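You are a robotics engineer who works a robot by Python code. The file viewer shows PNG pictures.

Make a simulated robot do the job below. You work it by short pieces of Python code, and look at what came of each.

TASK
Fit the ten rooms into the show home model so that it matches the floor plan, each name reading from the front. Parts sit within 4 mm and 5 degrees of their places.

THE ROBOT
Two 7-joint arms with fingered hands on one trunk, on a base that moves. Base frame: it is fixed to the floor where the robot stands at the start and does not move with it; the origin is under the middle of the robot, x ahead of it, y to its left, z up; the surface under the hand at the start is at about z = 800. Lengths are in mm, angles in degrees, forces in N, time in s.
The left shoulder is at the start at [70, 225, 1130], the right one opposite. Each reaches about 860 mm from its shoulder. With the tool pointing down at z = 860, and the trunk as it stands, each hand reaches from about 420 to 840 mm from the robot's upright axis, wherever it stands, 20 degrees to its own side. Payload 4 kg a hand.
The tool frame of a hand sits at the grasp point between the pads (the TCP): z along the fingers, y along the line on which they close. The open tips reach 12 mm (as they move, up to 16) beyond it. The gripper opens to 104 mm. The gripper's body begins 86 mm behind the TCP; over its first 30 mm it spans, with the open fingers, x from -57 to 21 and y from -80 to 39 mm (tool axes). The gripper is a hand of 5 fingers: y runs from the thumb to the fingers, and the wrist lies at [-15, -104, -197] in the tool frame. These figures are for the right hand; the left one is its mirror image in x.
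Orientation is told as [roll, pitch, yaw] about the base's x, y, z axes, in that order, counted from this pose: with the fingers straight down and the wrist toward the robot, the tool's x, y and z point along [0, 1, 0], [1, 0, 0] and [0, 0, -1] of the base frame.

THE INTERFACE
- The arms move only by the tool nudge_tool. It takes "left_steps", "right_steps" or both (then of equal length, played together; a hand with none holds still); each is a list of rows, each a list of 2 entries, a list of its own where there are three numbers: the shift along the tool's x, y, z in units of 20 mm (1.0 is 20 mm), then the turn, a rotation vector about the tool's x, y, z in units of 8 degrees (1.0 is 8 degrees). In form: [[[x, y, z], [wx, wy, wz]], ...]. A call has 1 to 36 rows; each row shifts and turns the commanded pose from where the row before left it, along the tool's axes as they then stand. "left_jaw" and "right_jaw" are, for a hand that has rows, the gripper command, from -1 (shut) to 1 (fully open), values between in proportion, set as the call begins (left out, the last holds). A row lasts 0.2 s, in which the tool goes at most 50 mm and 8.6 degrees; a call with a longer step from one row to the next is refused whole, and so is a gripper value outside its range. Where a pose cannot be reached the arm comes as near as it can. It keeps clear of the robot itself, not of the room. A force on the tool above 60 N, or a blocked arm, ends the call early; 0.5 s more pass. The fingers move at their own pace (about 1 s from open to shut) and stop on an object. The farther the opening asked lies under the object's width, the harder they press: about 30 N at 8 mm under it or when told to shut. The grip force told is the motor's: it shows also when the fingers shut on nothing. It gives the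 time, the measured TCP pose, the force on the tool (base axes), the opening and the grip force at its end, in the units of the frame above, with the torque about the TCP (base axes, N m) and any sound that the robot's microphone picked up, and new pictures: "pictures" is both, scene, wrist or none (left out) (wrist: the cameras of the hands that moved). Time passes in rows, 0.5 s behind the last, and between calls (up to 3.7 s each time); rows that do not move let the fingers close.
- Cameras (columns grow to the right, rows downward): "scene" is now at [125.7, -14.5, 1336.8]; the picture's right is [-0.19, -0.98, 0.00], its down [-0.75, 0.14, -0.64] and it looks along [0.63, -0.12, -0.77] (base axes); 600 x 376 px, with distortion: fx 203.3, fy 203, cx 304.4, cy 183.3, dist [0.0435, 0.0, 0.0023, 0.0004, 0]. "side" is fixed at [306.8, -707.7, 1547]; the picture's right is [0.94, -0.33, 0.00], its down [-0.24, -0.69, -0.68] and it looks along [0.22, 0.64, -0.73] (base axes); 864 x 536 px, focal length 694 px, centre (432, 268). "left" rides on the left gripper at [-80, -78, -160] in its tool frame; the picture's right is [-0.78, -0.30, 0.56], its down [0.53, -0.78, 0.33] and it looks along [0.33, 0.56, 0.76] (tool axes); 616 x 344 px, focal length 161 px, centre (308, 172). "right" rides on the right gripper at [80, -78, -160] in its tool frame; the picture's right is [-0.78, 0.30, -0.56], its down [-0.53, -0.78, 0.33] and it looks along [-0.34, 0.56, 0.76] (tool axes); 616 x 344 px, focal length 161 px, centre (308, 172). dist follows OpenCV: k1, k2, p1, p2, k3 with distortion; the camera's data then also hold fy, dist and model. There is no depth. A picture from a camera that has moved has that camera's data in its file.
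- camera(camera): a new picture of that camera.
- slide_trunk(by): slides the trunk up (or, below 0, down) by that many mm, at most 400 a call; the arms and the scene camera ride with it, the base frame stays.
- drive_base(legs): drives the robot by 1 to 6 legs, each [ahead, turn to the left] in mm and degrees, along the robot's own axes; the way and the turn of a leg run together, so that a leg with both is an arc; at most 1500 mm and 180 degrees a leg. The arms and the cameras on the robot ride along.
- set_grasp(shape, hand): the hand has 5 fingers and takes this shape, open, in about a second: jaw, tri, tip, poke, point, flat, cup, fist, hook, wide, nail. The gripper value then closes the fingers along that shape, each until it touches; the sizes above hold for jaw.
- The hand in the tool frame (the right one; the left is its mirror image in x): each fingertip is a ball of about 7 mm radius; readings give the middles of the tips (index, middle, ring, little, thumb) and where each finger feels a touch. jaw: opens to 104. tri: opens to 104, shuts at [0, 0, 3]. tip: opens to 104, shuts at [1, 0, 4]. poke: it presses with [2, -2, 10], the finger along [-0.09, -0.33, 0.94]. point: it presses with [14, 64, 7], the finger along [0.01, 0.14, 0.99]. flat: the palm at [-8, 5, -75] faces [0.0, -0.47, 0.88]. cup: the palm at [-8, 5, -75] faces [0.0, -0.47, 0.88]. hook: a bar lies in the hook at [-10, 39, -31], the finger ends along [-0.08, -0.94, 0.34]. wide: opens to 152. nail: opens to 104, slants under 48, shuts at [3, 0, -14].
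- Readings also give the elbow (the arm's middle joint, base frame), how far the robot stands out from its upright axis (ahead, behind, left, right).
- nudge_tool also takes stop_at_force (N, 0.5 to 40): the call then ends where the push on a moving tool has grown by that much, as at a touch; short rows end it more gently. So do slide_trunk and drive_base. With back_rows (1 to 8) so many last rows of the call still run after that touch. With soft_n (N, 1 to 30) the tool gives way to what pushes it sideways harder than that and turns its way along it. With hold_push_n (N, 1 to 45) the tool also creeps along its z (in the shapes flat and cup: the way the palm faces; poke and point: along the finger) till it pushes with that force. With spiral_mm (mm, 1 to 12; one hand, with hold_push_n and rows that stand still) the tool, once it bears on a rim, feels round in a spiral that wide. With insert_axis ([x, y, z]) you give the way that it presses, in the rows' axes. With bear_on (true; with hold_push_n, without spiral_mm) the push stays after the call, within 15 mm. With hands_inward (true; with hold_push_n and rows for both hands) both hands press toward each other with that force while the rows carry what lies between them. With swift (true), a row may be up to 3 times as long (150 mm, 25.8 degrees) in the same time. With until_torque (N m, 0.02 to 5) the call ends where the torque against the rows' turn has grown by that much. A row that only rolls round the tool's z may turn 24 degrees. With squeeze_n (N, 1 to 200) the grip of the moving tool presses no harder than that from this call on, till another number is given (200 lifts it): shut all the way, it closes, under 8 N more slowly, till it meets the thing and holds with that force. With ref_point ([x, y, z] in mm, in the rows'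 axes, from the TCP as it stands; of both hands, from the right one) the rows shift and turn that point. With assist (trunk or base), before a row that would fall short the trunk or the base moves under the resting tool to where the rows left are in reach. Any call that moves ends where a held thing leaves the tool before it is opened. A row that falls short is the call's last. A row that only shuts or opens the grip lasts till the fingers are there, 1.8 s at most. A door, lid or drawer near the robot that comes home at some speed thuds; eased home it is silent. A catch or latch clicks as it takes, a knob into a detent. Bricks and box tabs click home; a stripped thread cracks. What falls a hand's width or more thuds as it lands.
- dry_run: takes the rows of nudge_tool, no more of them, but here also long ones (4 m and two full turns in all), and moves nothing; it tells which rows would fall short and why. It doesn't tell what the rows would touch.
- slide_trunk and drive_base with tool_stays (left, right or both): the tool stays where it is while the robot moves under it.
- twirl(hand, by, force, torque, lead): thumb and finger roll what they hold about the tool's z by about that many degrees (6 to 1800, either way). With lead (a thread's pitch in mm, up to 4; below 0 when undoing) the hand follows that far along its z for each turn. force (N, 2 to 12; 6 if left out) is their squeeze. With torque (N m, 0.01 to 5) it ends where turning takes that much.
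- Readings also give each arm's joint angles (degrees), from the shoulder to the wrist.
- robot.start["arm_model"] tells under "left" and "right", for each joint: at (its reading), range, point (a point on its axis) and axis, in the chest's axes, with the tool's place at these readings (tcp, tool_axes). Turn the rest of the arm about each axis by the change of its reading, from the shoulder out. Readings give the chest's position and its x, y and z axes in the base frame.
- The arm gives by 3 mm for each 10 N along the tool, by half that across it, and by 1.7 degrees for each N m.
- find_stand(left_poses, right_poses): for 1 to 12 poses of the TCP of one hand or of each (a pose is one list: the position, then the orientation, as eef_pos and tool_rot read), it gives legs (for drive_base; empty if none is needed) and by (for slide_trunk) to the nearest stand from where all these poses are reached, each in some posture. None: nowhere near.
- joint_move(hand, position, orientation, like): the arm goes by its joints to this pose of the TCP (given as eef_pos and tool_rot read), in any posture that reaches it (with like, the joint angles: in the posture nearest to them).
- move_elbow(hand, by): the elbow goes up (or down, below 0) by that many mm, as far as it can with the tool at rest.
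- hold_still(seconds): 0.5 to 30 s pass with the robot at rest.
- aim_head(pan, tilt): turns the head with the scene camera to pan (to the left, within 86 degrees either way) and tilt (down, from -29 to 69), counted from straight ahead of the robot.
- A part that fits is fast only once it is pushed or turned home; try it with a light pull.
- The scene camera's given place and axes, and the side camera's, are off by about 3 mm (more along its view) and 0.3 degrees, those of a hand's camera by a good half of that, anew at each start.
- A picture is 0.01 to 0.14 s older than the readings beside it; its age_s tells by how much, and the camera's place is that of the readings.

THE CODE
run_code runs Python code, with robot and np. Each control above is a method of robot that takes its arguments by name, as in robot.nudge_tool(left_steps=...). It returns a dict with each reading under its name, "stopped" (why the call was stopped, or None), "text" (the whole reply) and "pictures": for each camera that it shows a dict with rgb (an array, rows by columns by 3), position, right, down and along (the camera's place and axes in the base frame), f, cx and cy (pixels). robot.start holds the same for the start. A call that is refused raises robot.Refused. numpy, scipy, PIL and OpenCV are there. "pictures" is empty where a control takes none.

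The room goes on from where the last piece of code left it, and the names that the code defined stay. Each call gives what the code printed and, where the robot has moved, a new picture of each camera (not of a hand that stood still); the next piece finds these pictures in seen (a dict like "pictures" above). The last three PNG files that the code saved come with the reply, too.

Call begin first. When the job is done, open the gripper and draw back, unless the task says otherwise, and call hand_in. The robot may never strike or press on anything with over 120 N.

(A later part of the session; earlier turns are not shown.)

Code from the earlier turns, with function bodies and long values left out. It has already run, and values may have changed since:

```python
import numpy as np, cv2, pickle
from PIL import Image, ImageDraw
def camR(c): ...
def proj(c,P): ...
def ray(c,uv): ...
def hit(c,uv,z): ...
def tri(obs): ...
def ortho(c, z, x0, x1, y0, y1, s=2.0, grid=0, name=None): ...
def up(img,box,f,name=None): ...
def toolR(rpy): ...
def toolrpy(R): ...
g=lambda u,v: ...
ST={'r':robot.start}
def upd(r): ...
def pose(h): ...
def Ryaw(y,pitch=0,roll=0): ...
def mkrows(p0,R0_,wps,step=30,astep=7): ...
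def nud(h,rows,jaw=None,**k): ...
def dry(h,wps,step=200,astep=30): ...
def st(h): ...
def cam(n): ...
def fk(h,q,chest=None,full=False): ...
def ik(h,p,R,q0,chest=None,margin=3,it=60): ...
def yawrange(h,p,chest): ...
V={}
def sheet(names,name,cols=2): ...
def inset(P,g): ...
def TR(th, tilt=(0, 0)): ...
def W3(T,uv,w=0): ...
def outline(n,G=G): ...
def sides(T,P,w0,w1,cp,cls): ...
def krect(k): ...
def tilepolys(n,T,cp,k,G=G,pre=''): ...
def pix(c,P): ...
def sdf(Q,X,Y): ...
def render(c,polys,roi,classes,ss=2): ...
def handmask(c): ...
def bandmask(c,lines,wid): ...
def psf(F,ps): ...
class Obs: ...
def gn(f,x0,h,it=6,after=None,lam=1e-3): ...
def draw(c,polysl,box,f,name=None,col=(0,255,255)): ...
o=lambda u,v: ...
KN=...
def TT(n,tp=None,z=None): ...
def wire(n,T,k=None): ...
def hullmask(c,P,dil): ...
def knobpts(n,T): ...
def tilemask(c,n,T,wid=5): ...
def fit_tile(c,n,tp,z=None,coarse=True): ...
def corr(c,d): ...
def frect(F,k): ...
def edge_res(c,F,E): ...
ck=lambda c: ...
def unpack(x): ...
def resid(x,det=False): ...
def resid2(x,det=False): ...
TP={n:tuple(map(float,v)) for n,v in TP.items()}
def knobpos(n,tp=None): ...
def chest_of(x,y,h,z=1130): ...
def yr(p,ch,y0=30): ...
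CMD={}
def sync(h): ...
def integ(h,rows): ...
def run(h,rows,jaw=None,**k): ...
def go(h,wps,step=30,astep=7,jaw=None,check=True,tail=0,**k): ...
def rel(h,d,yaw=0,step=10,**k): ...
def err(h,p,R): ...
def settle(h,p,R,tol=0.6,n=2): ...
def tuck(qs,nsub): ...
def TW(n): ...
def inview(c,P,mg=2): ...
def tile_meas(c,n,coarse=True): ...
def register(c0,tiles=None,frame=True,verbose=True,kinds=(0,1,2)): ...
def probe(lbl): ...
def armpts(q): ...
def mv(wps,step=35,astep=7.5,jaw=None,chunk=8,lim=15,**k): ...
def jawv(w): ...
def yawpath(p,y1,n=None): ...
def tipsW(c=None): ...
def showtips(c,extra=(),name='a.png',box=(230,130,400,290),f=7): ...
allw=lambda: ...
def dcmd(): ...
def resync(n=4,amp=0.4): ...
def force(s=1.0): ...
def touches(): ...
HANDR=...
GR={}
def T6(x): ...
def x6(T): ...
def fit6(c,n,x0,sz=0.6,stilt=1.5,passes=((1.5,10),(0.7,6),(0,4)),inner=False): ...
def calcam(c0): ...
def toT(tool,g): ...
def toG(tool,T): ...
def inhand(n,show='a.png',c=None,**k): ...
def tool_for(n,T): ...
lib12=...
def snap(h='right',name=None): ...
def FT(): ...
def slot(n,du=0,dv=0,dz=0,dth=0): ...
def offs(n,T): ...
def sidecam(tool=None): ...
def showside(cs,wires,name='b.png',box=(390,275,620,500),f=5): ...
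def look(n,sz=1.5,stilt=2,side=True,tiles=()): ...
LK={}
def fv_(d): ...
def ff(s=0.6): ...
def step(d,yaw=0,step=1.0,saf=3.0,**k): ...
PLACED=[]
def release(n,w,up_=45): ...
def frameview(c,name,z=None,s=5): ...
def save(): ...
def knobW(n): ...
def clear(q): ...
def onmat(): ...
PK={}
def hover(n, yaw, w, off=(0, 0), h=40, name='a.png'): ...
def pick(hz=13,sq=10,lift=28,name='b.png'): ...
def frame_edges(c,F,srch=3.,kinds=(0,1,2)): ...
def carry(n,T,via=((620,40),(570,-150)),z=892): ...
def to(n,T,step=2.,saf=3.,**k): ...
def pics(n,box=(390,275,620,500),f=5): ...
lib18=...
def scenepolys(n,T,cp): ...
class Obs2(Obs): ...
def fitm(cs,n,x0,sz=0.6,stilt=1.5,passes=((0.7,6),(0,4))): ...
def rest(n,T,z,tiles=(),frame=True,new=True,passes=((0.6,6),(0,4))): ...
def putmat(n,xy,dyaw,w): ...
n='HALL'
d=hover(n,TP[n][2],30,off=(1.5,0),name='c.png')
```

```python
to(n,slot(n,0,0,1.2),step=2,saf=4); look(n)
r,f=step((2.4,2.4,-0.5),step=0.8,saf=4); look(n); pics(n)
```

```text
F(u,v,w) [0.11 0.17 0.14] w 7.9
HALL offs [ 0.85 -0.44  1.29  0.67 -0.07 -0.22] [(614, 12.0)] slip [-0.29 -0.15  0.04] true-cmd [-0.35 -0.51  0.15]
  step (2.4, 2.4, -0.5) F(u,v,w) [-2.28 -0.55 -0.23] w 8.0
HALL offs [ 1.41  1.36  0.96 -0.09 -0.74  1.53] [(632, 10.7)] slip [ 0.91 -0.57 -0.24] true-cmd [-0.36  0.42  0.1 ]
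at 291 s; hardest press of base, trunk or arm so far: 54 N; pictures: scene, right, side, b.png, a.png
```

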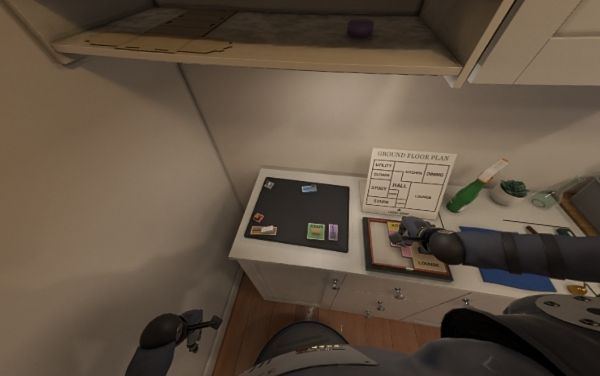

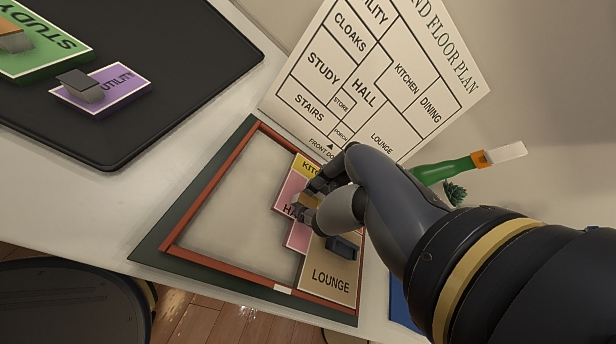

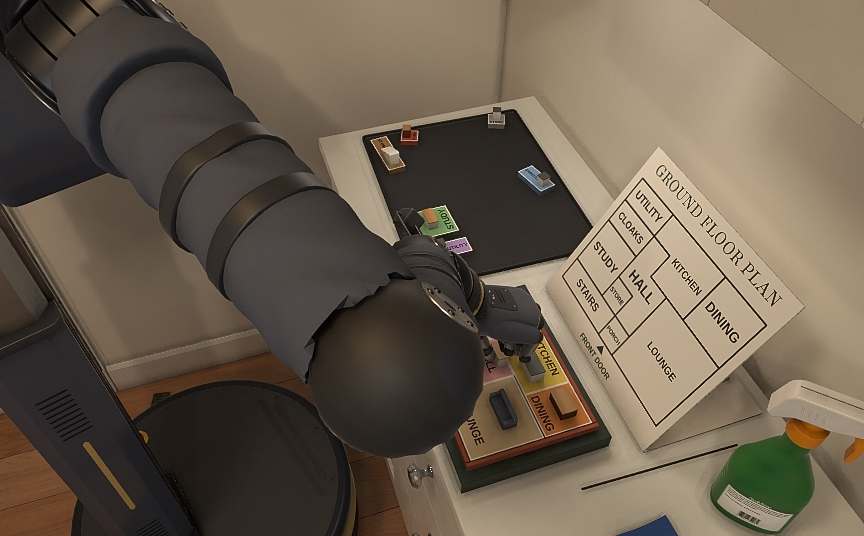

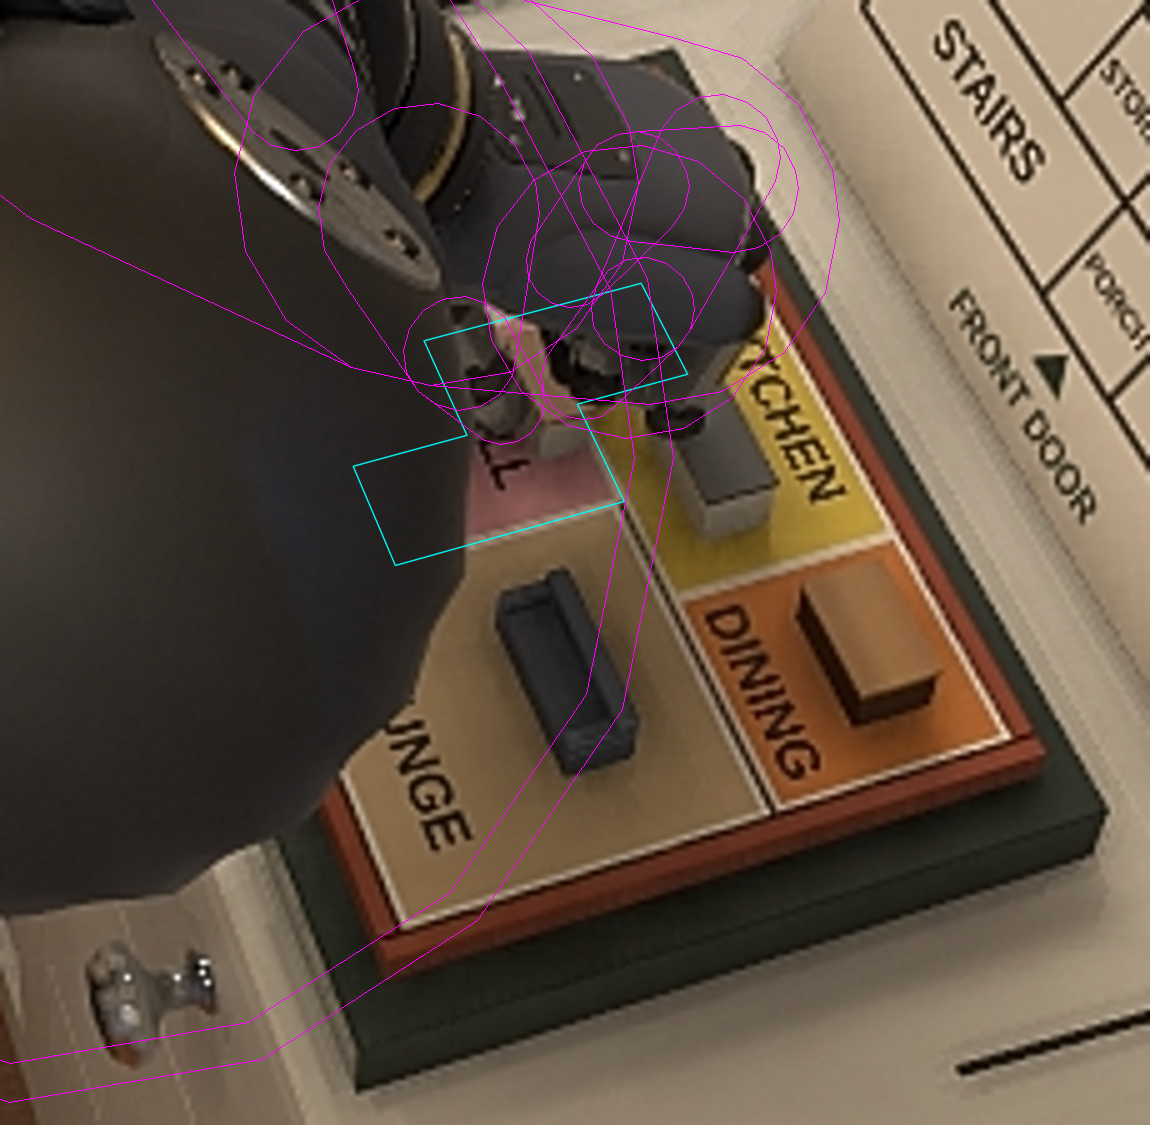

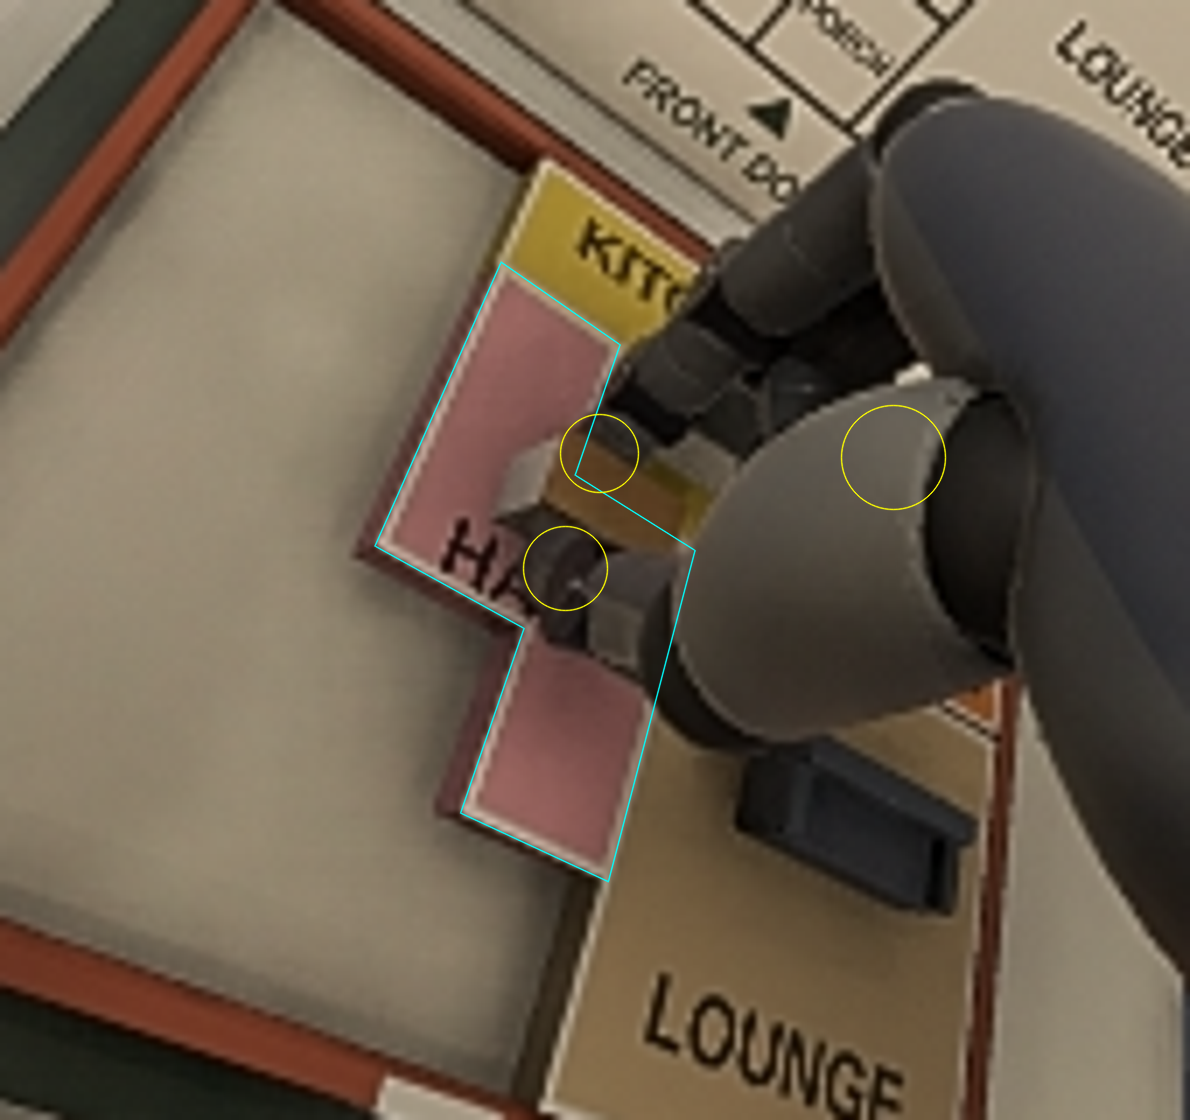

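```python
step((0,0.3,-0.9),step=0.8,saf=3)
T=release(n,24); PLACED.append(n)
r=mv([((570,-330,900),Ryaw(0))])
x=rest(n,slot(n,1.3,1.3),FT()[0][2]); frameview(LK['c'],'b.png'); save()
for y in (0,90,-90): print(y,dry('right',yawpath((490,-268,880),y)+[((490,-268,848),None),((490,-225,848),None)])['text'].split('\nright fing')[0][:250])
r=mv([((570,-150,900),Ryaw(10)),((600,100,900),Ryaw(45))])
n='PORCH'; hover(n,TP[n][2]-90,31)
```

```text
step (0, 0.3, -0.9) F(u,v,w) [-2.53 -0.59  0.45] w 8.0
released 23.2 [] [ 0.05 -0.18 -0.2 ]
HALL rests at [ 546.1  -255.16  834.09   -0.8     0.22    0.58] offs [ 1.2   1.27 -0.38  0.04 -0.58  0.21] [(1086, 13.4), (351, 8.9)]
0 every row is in reach
90 every row is in reach
-90 every row is in reach
NOTE off [4.43 0.11 2.91] [ 0.19 -0.07  0.29]
bias [-3.8   0.12 -2.81]
reg [ 0.36 -0.74  0.61  0.08  0.04 -0.  ] {'STAIRS': 0.01} edges 0 
   true tcp [595.56 246.38 852.36] [-0.27 -0.38 69.09] minus read [0.53 1.2  0.12]
PORCH moved by [-0.01  0.35  0.29] rms 8.3 146
right pos [597.0, 246.7, 852.5] rot [-0.4, -0.2, 69.0] F [0.6, 0.2, 0.1] w 29.2 gf 0.0 q [60.0, 11.8, -88.4, 76.0, 48.9, -43.3, 21.6] elb [519.2, -156.9, 1118.1]
at 307 s; hardest press of base, trunk or arm so far: 54 N; pictures: scene, right, side, b.png, a.png
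```

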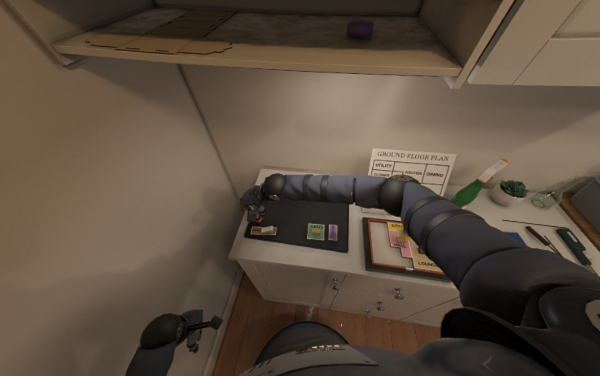

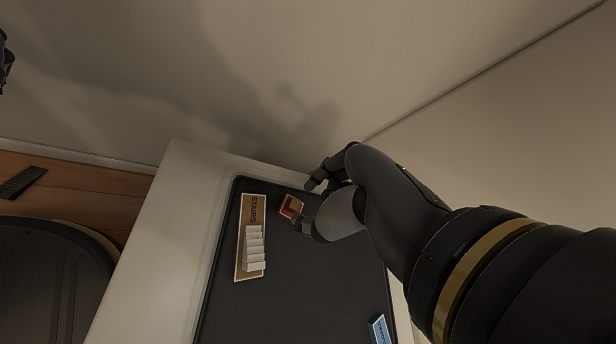

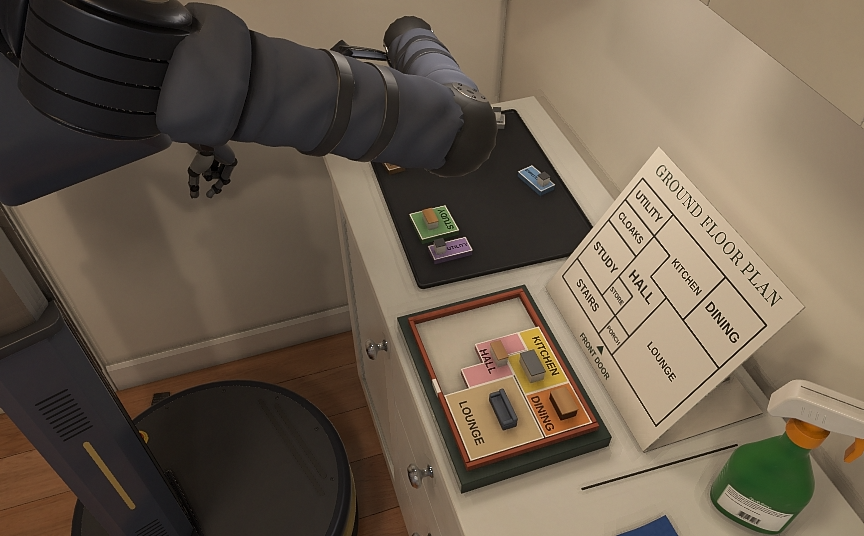

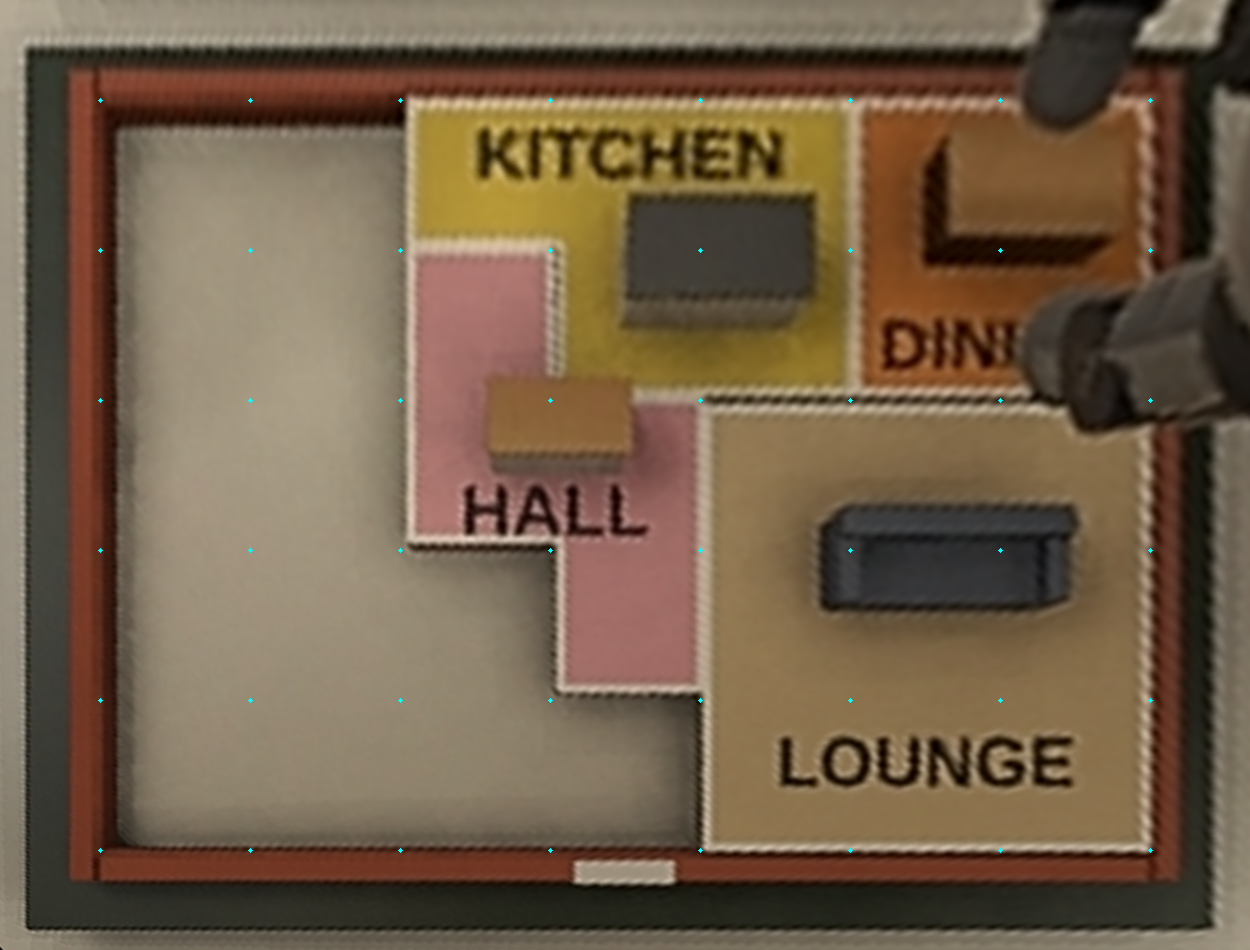

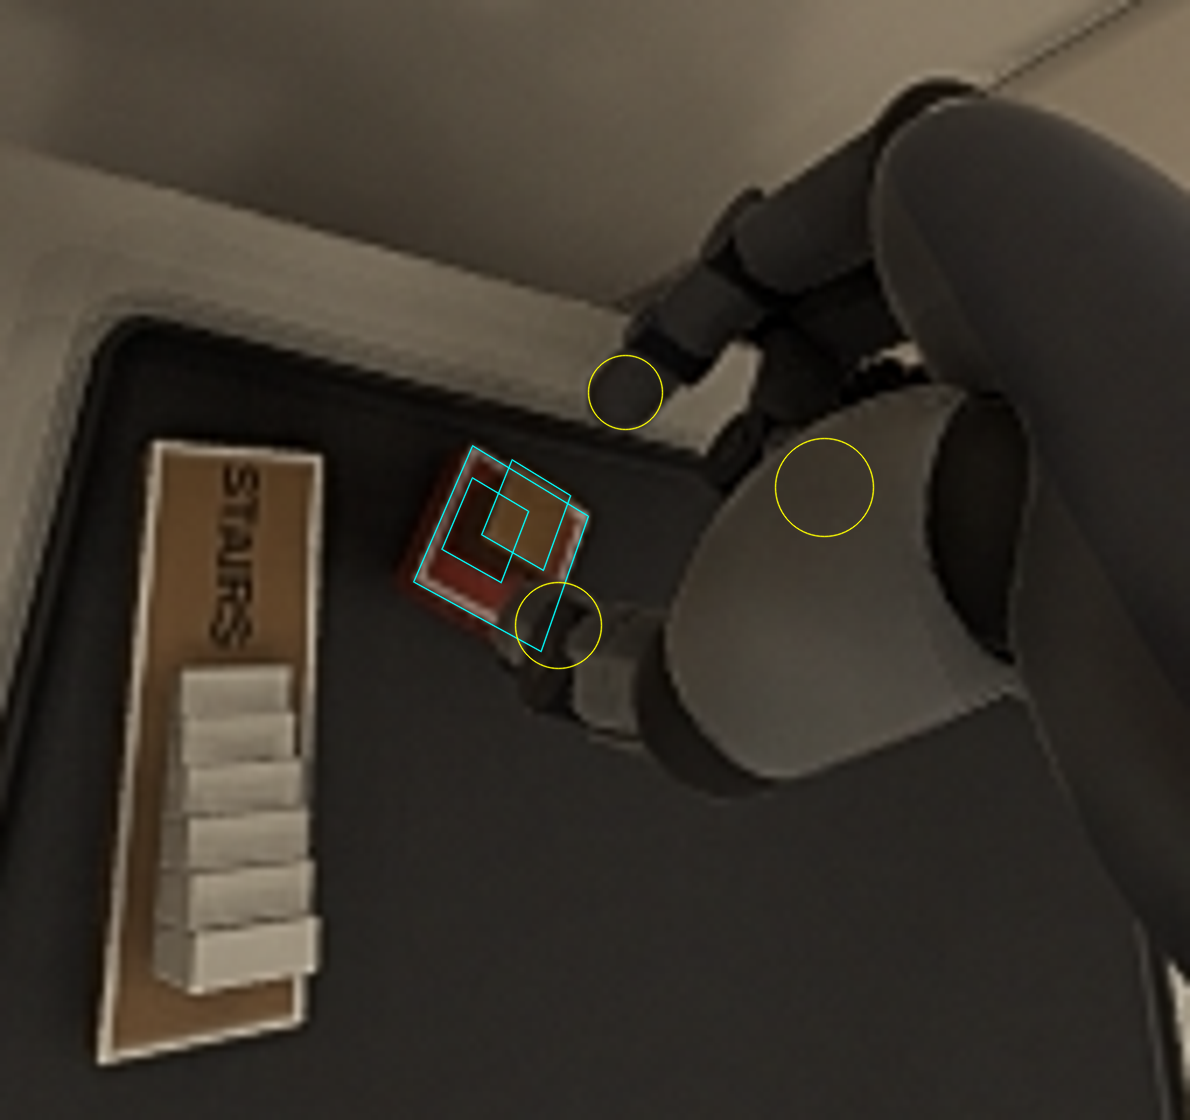

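```python
def tileview(c,n,s=12,mg=8):
    P=outline(n); a,b=P.max(0)+mg; U,Vv=np.meshgrid((np.arange(int(2*a*s))+.5)/s-a,b-(np.arange(int(2*b*s))+.5)/s)
    T=TW(n); uv=pix(c,T[0]+np.stack([U,Vv,U*0],-1)@T[1].T).astype(np.float32)
    return cv2.remap(c['rgb'],uv[...,0],uv[...,1],cv2.INTER_CUBIC)
V['R11']=PK['c']
if pick(hz=13.5,sq=10):
    putmat(n,(660,70),-100,27)
    r=mv(yawpath((690,-10,865),20)); c=register(snap('right','R12'),[t for t in onmat()],False)
    Image.fromarray(tileview(c,n)).save('a.png')
```

```text
right pos [595.5, 247.8, 828.6] rot [-0.3, -0.2, 69.0] F [0.2, 0.6, -0.1] w 29.2 gf 0.2 q [58.0, 10.5, -88.8, 72.2, 48.5, -40.5, 19.9] elb [510.9, -150.8, 1109.1]
[-0.09  0.   -0.13] []
grip 10.0 10.4 [[1.0, 8.9, 3.9], [-8.2, -2.0, -57.4], [-24.8, -6.5, -64.4], [-37.1, -6.5, -70.2], [-0.5, -13.3, 2.6]] ['right_touch: [[0.5, 5.9, 4.0], -, -, -, [-0.1, -8.6, 3.3]]']
inhand PORCH change [ 0.36  2.1  -0.    7.03  0.   -0.  ] now [598.71 246.72 814.41 165.82   0.    -0.  ] rms 20.8 in tool [-2.06  0.22 14.88]
weight [ 0.01 -0.04 -0.16] ['right_touch: [[1.5, 6.3, 3.9], -, -, -, [1.0, -8.1, 1.9]]']
inhand PORCH change [-0.25  2.45 -0.07  4.33  0.06 -0.07] now [596.44 248.38 840.93 170.21  -0.02  -0.16] rms 25.2 in tool [-0.95  2.41 14.95]
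bias [ 0.76 -1.74  0.95]
inhand PORCH change [ 1.25  0.39  0.22  6.36  0.11 -0.07] now [660.04  63.37 825.91  76.73   0.22  -0.34] rms 20.7 in tool [ 0.02  3.3  14.75]
[ 0.39 -0.1   1.03]
right pos [655.3, 68.5, 827.2] rot [-0.3, 0.0, -37.8] F [-0.6, 0.2, 1.2] w 10.1 gf 9.9 q [44.8, 12.4, -69.9, 78.1, 11.4, -102.1, 110.7] elb [477.2, -175.5, 1053.6]
released 26.6 [] [ 0.43 -0.36  0.03]
PORCH rests at [652.98  67.16 814.83  52.3    0.32  -0.22] offs  [(173, 7.3)]
reg [ 0.94  1.05  0.27 -0.04  0.01 -0.07] {'STUDY': 0.04, 'CLOAKS': 0.03, 'STORE': 0.05, 'PORCH': 0.12} edges 0 
   true tcp [691.51  -8.85 865.69] [-0.02 -0.17 19.83] minus read [ 0.05 -1.59 -0.01]
at 330 s; hardest press of base, trunk or arm so far: 54 N; pictures: scene, right, side, b.png, a.png
```

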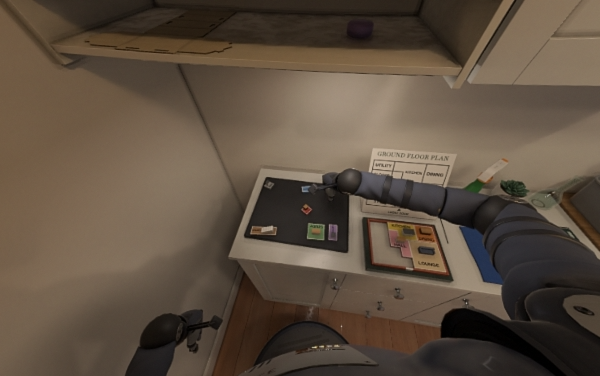

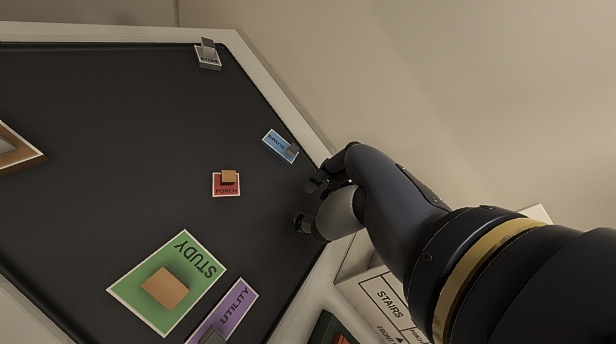

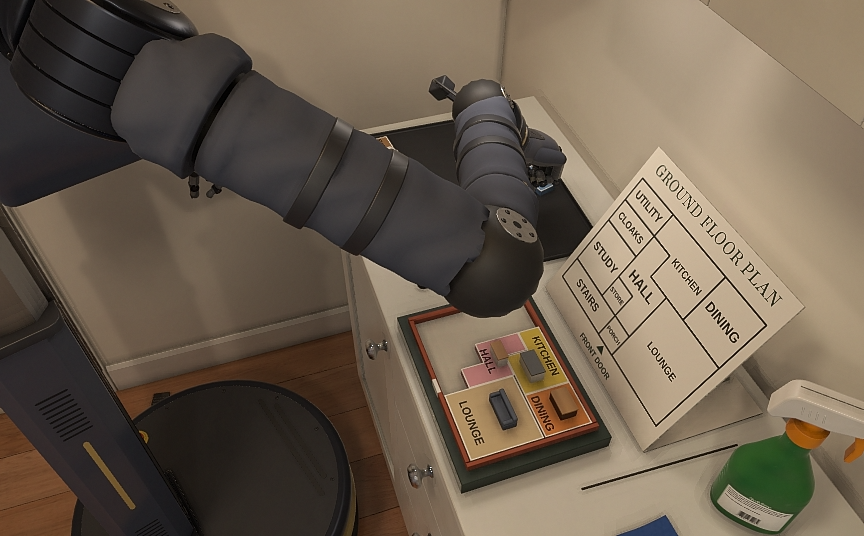

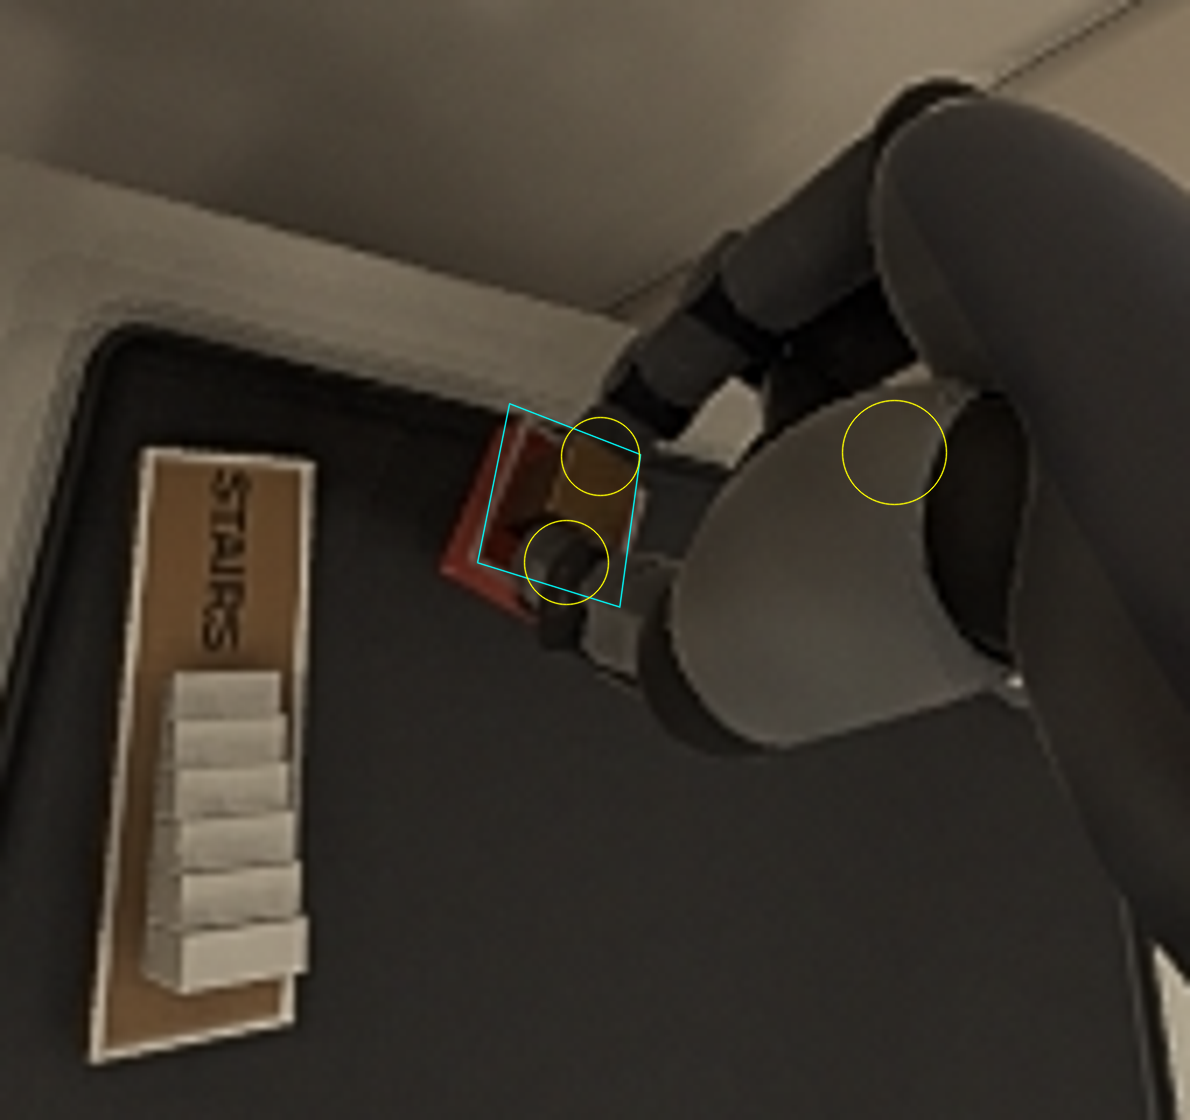

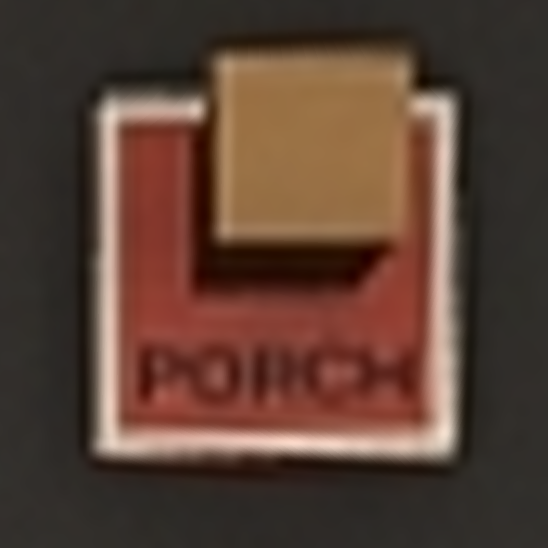

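```python
HAND_OPEN=HANDR.copy()
HAND_TIP=np.array([(293,208),(296,203),(302,202),(303,192),(305,181),(317,168),(343,136),(378,143),(452,203),(520,203),(616,222),(616,344),(422,344),(398,287),(362,237),(325,239),(310,229),(296,224)])
def handmask(c):
    m=np.ones(c['rgb'].shape[:2],np.uint8)
    if c.get('hand')=='right': cv2.fillPoly(m,[(HAND_TIP if c.get('tipshut') else HAND_OPEN).astype(np.int32)],0)
    for P in c.get('occ',[]): cv2.fillPoly(m,[np.array(P,np.int32)],0)
    return m
_snap=snap
def snap(h='right',name=None):
    c=_snap(h,name); c['tipshut']=ST['r']['right_shape']=='tip' and ST['r']['right_grip_width']<16; return c
exec(lib12.replace('max(150,','max(70,')); exec(lib18)
def mech(n,dyaw):  # grip as the fingertips tell it
    t=np.array(ST['r']['right_fingertips']); mid=(t[0]+t[4])/2
    return mid
d=hover(n,TP[n][2],30,name='c.png')
if np.abs(d[:2]).max()<1.5: pick(hz=13.5,sq=10)
print(mech(n,0), GR[n][0]+GR[n][1]@np.r_[KN[n][:2],0])
```

```text
bias [ 1.46  1.79 -0.41]
reg [ 0.6   0.03 -0.7   0.01  0.09  0.14] {'STUDY': 0.1, 'STORE': 0.1, 'STAIRS': 0.12} edges 0 
   true tcp [657.3   68.45 852.79] [ 0.11 -0.45 52.17] minus read [ 0.23 -0.35  0.99]
PORCH moved by [-0.05 -0.33 -0.12] rms 11.1 215
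right pos [658.3, 69.0, 852.5] rot [0.0, -0.5, 52.2] F [0.2, 0.4, 1.3] w 30.5 gf 0.0 q [54.5, 38.1, -82.2, 93.5, 42.2, -43.7, 31.5] elb [506.6, -307.2, 1123.5]
right pos [656.6, 70.1, 828.9] rot [0.0, -0.5, 52.2] F [0.4, -0.9, 0.3] w 30.5 gf 0.0 q [53.4, 36.8, -84.0, 90.4, 40.4, -40.7, 32.4] elb [501.5, -303.2, 1117.3]
[0.11 0.01 0.22] []
grip 9.2 10.2 [[0.8, 8.8, 4.0], [-7.8, -2.5, -58.0], [-24.6, -5.1, -65.7], [-37.0, -6.3, -69.4], [0.0, -12.9, 1.5]] ['right_touch: [[0.1, 4.8, 4.2], -, -, -, [-0.3, -7.7, 3.3]]']
inhand PORCH change [-1.09 -1.8  -0.01  2.85 -0.03  0.01] now [651.89  65.36 814.4   55.15  -0.03   0.01] rms 9.9 in tool [ 0.19 -6.87 14.22]
weight [0.06 0.   0.1 ] ['right_touch: [[0.7, 5.3, 5.1], -, -, -, [-0.2, -8.0, 2.9]]']
inhand PORCH change [-0.21 -0.03 -0.13 -0.5  -0.1   0.07] now [651.89  65.85 842.43  54.65  -0.07   0.09] rms 15.2 in tool [ 0.34 -7.02 14.35]
[ 0.6  -2.75  3.25] [-0.51 -1.72 14.4 ]
at 342 s; hardest press of base, trunk or arm so far: 54 N; pictures: scene, right, side, c.png, b.png
```

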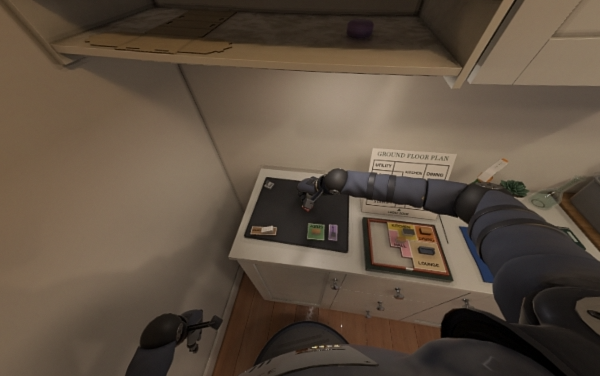

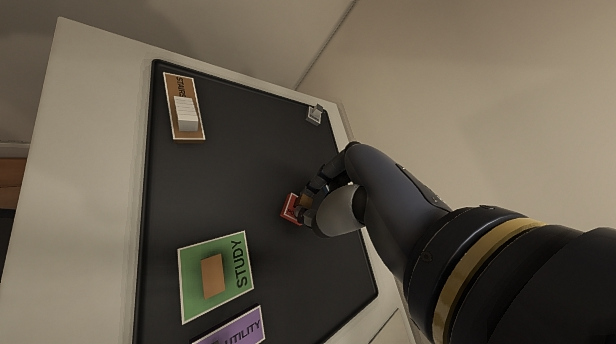

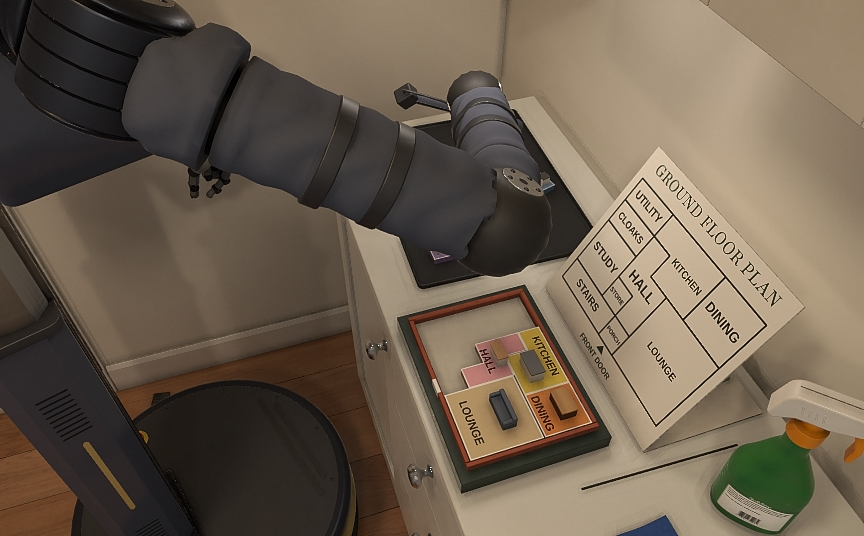

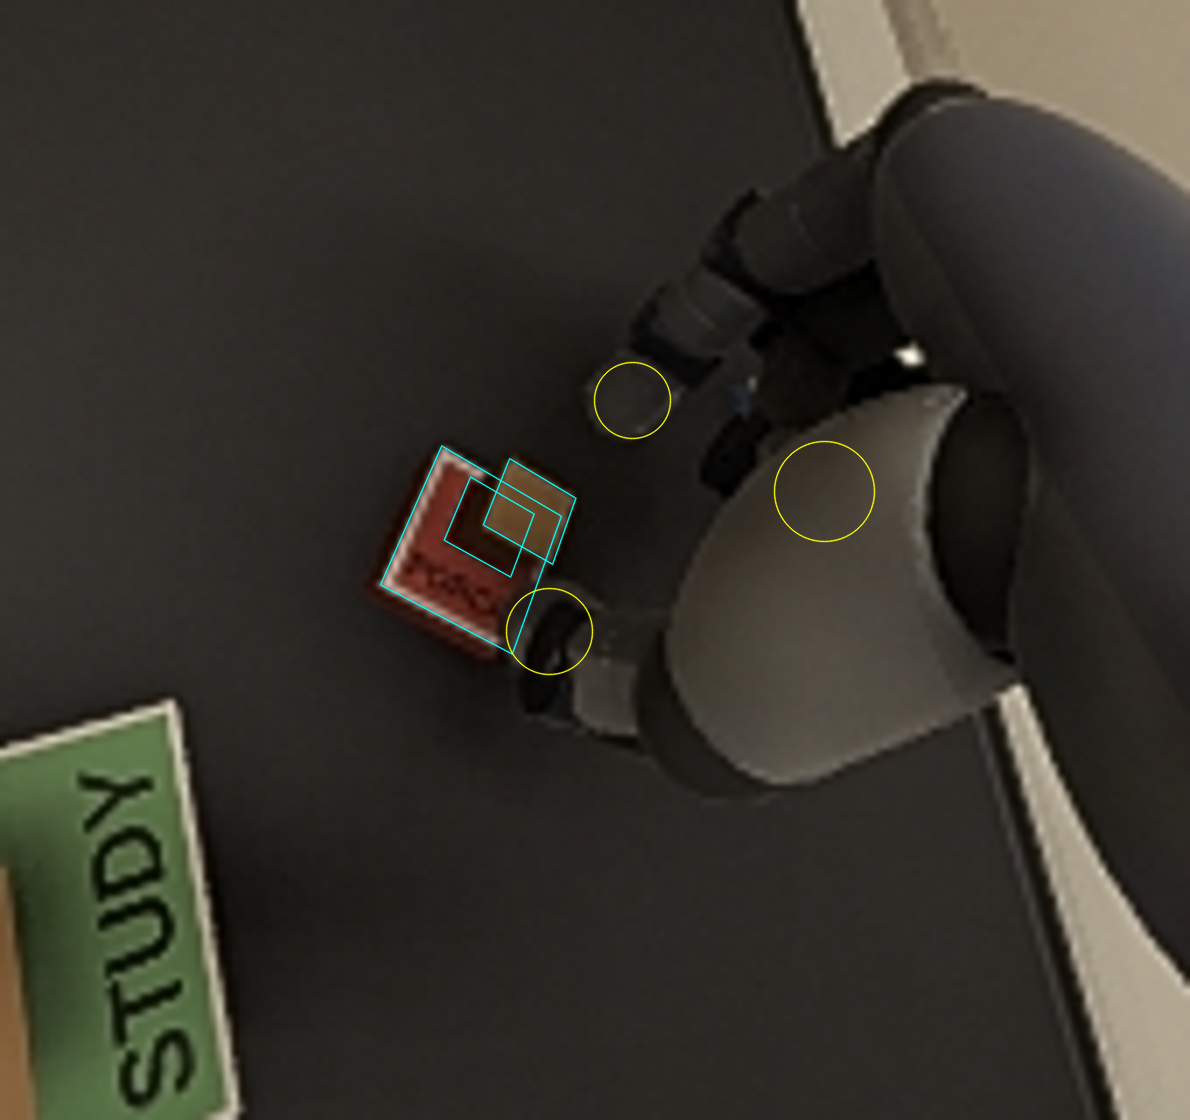

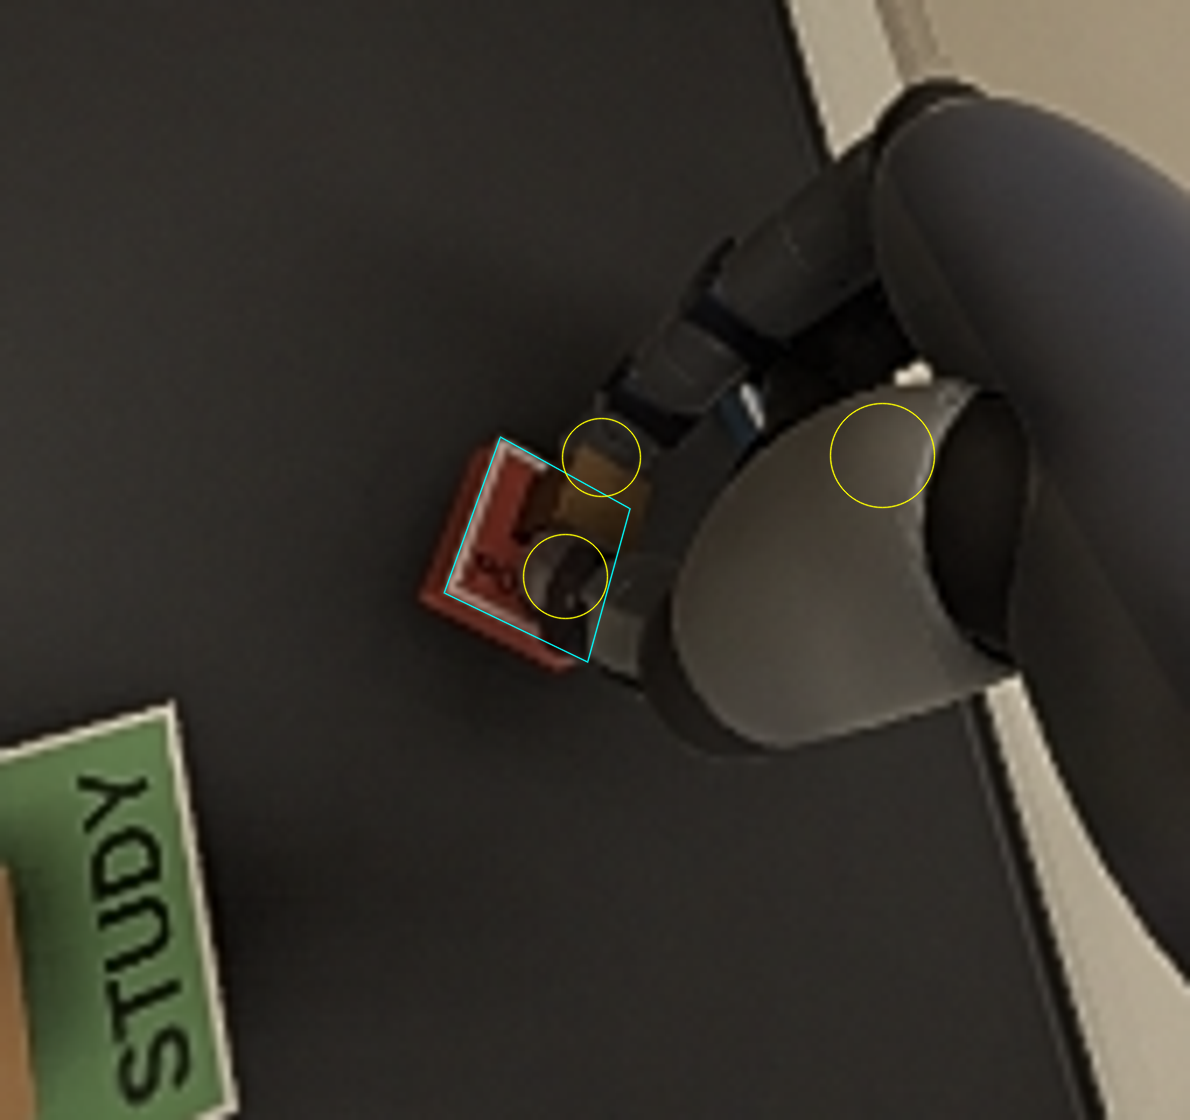

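```python
sm=dict(sz=0.15,stilt=0.3)
carry(n,slot(n,-42,7,28),via=((600,-20),(540,-130))); look(n,**sm)
to(n,slot(n,-42,7,10),step=4); look(n,**sm)
r,f=to(n,slot(n,-42,7,1.5)); look(n,**sm); pics(n)
```

```text
bias [-2.53  0.17 -1.66]
right pos [496.0, -227.0, 874.8] rot [0.1, -0.7, -3.5] F [0.2, 0.3, 0.2] w 9.1 gf 9.9 q [21.4, 83.9, -78.2, 138.8, -3.2, -67.3, 107.3] elb [350.6, -497.0, 1228.2]
PORCH offs [-43.63   4.42  26.72  -0.39  -0.14   0.29] [(194, 18.8)] slip [ 0.07 -0.06 -0.1 ] true-cmd [-0.    1.38  0.29]
  F(u,v,w) [-0.13 -0.02  0.  ] w 9.1
PORCH offs [-41.46   7.1   11.94  -0.05  -0.29   0.31] [(195, 13.0)] slip [-0.03 -0.   -0.01] true-cmd [ 0.1  -0.56  1.93]
  F(u,v,w) [-0.06 -0.04  0.02] w 9.1
PORCH offs [-41.38   8.07   1.87  -0.09  -0.05   0.41] [(192, 9.7)] slip [ 0.   -0.02 -0.  ] true-cmd [ 1.05 -0.73  0.38]
at 351 s; hardest press of base, trunk or arm so far: 54 N; pictures: scene, right, side, b.png, a.png
```

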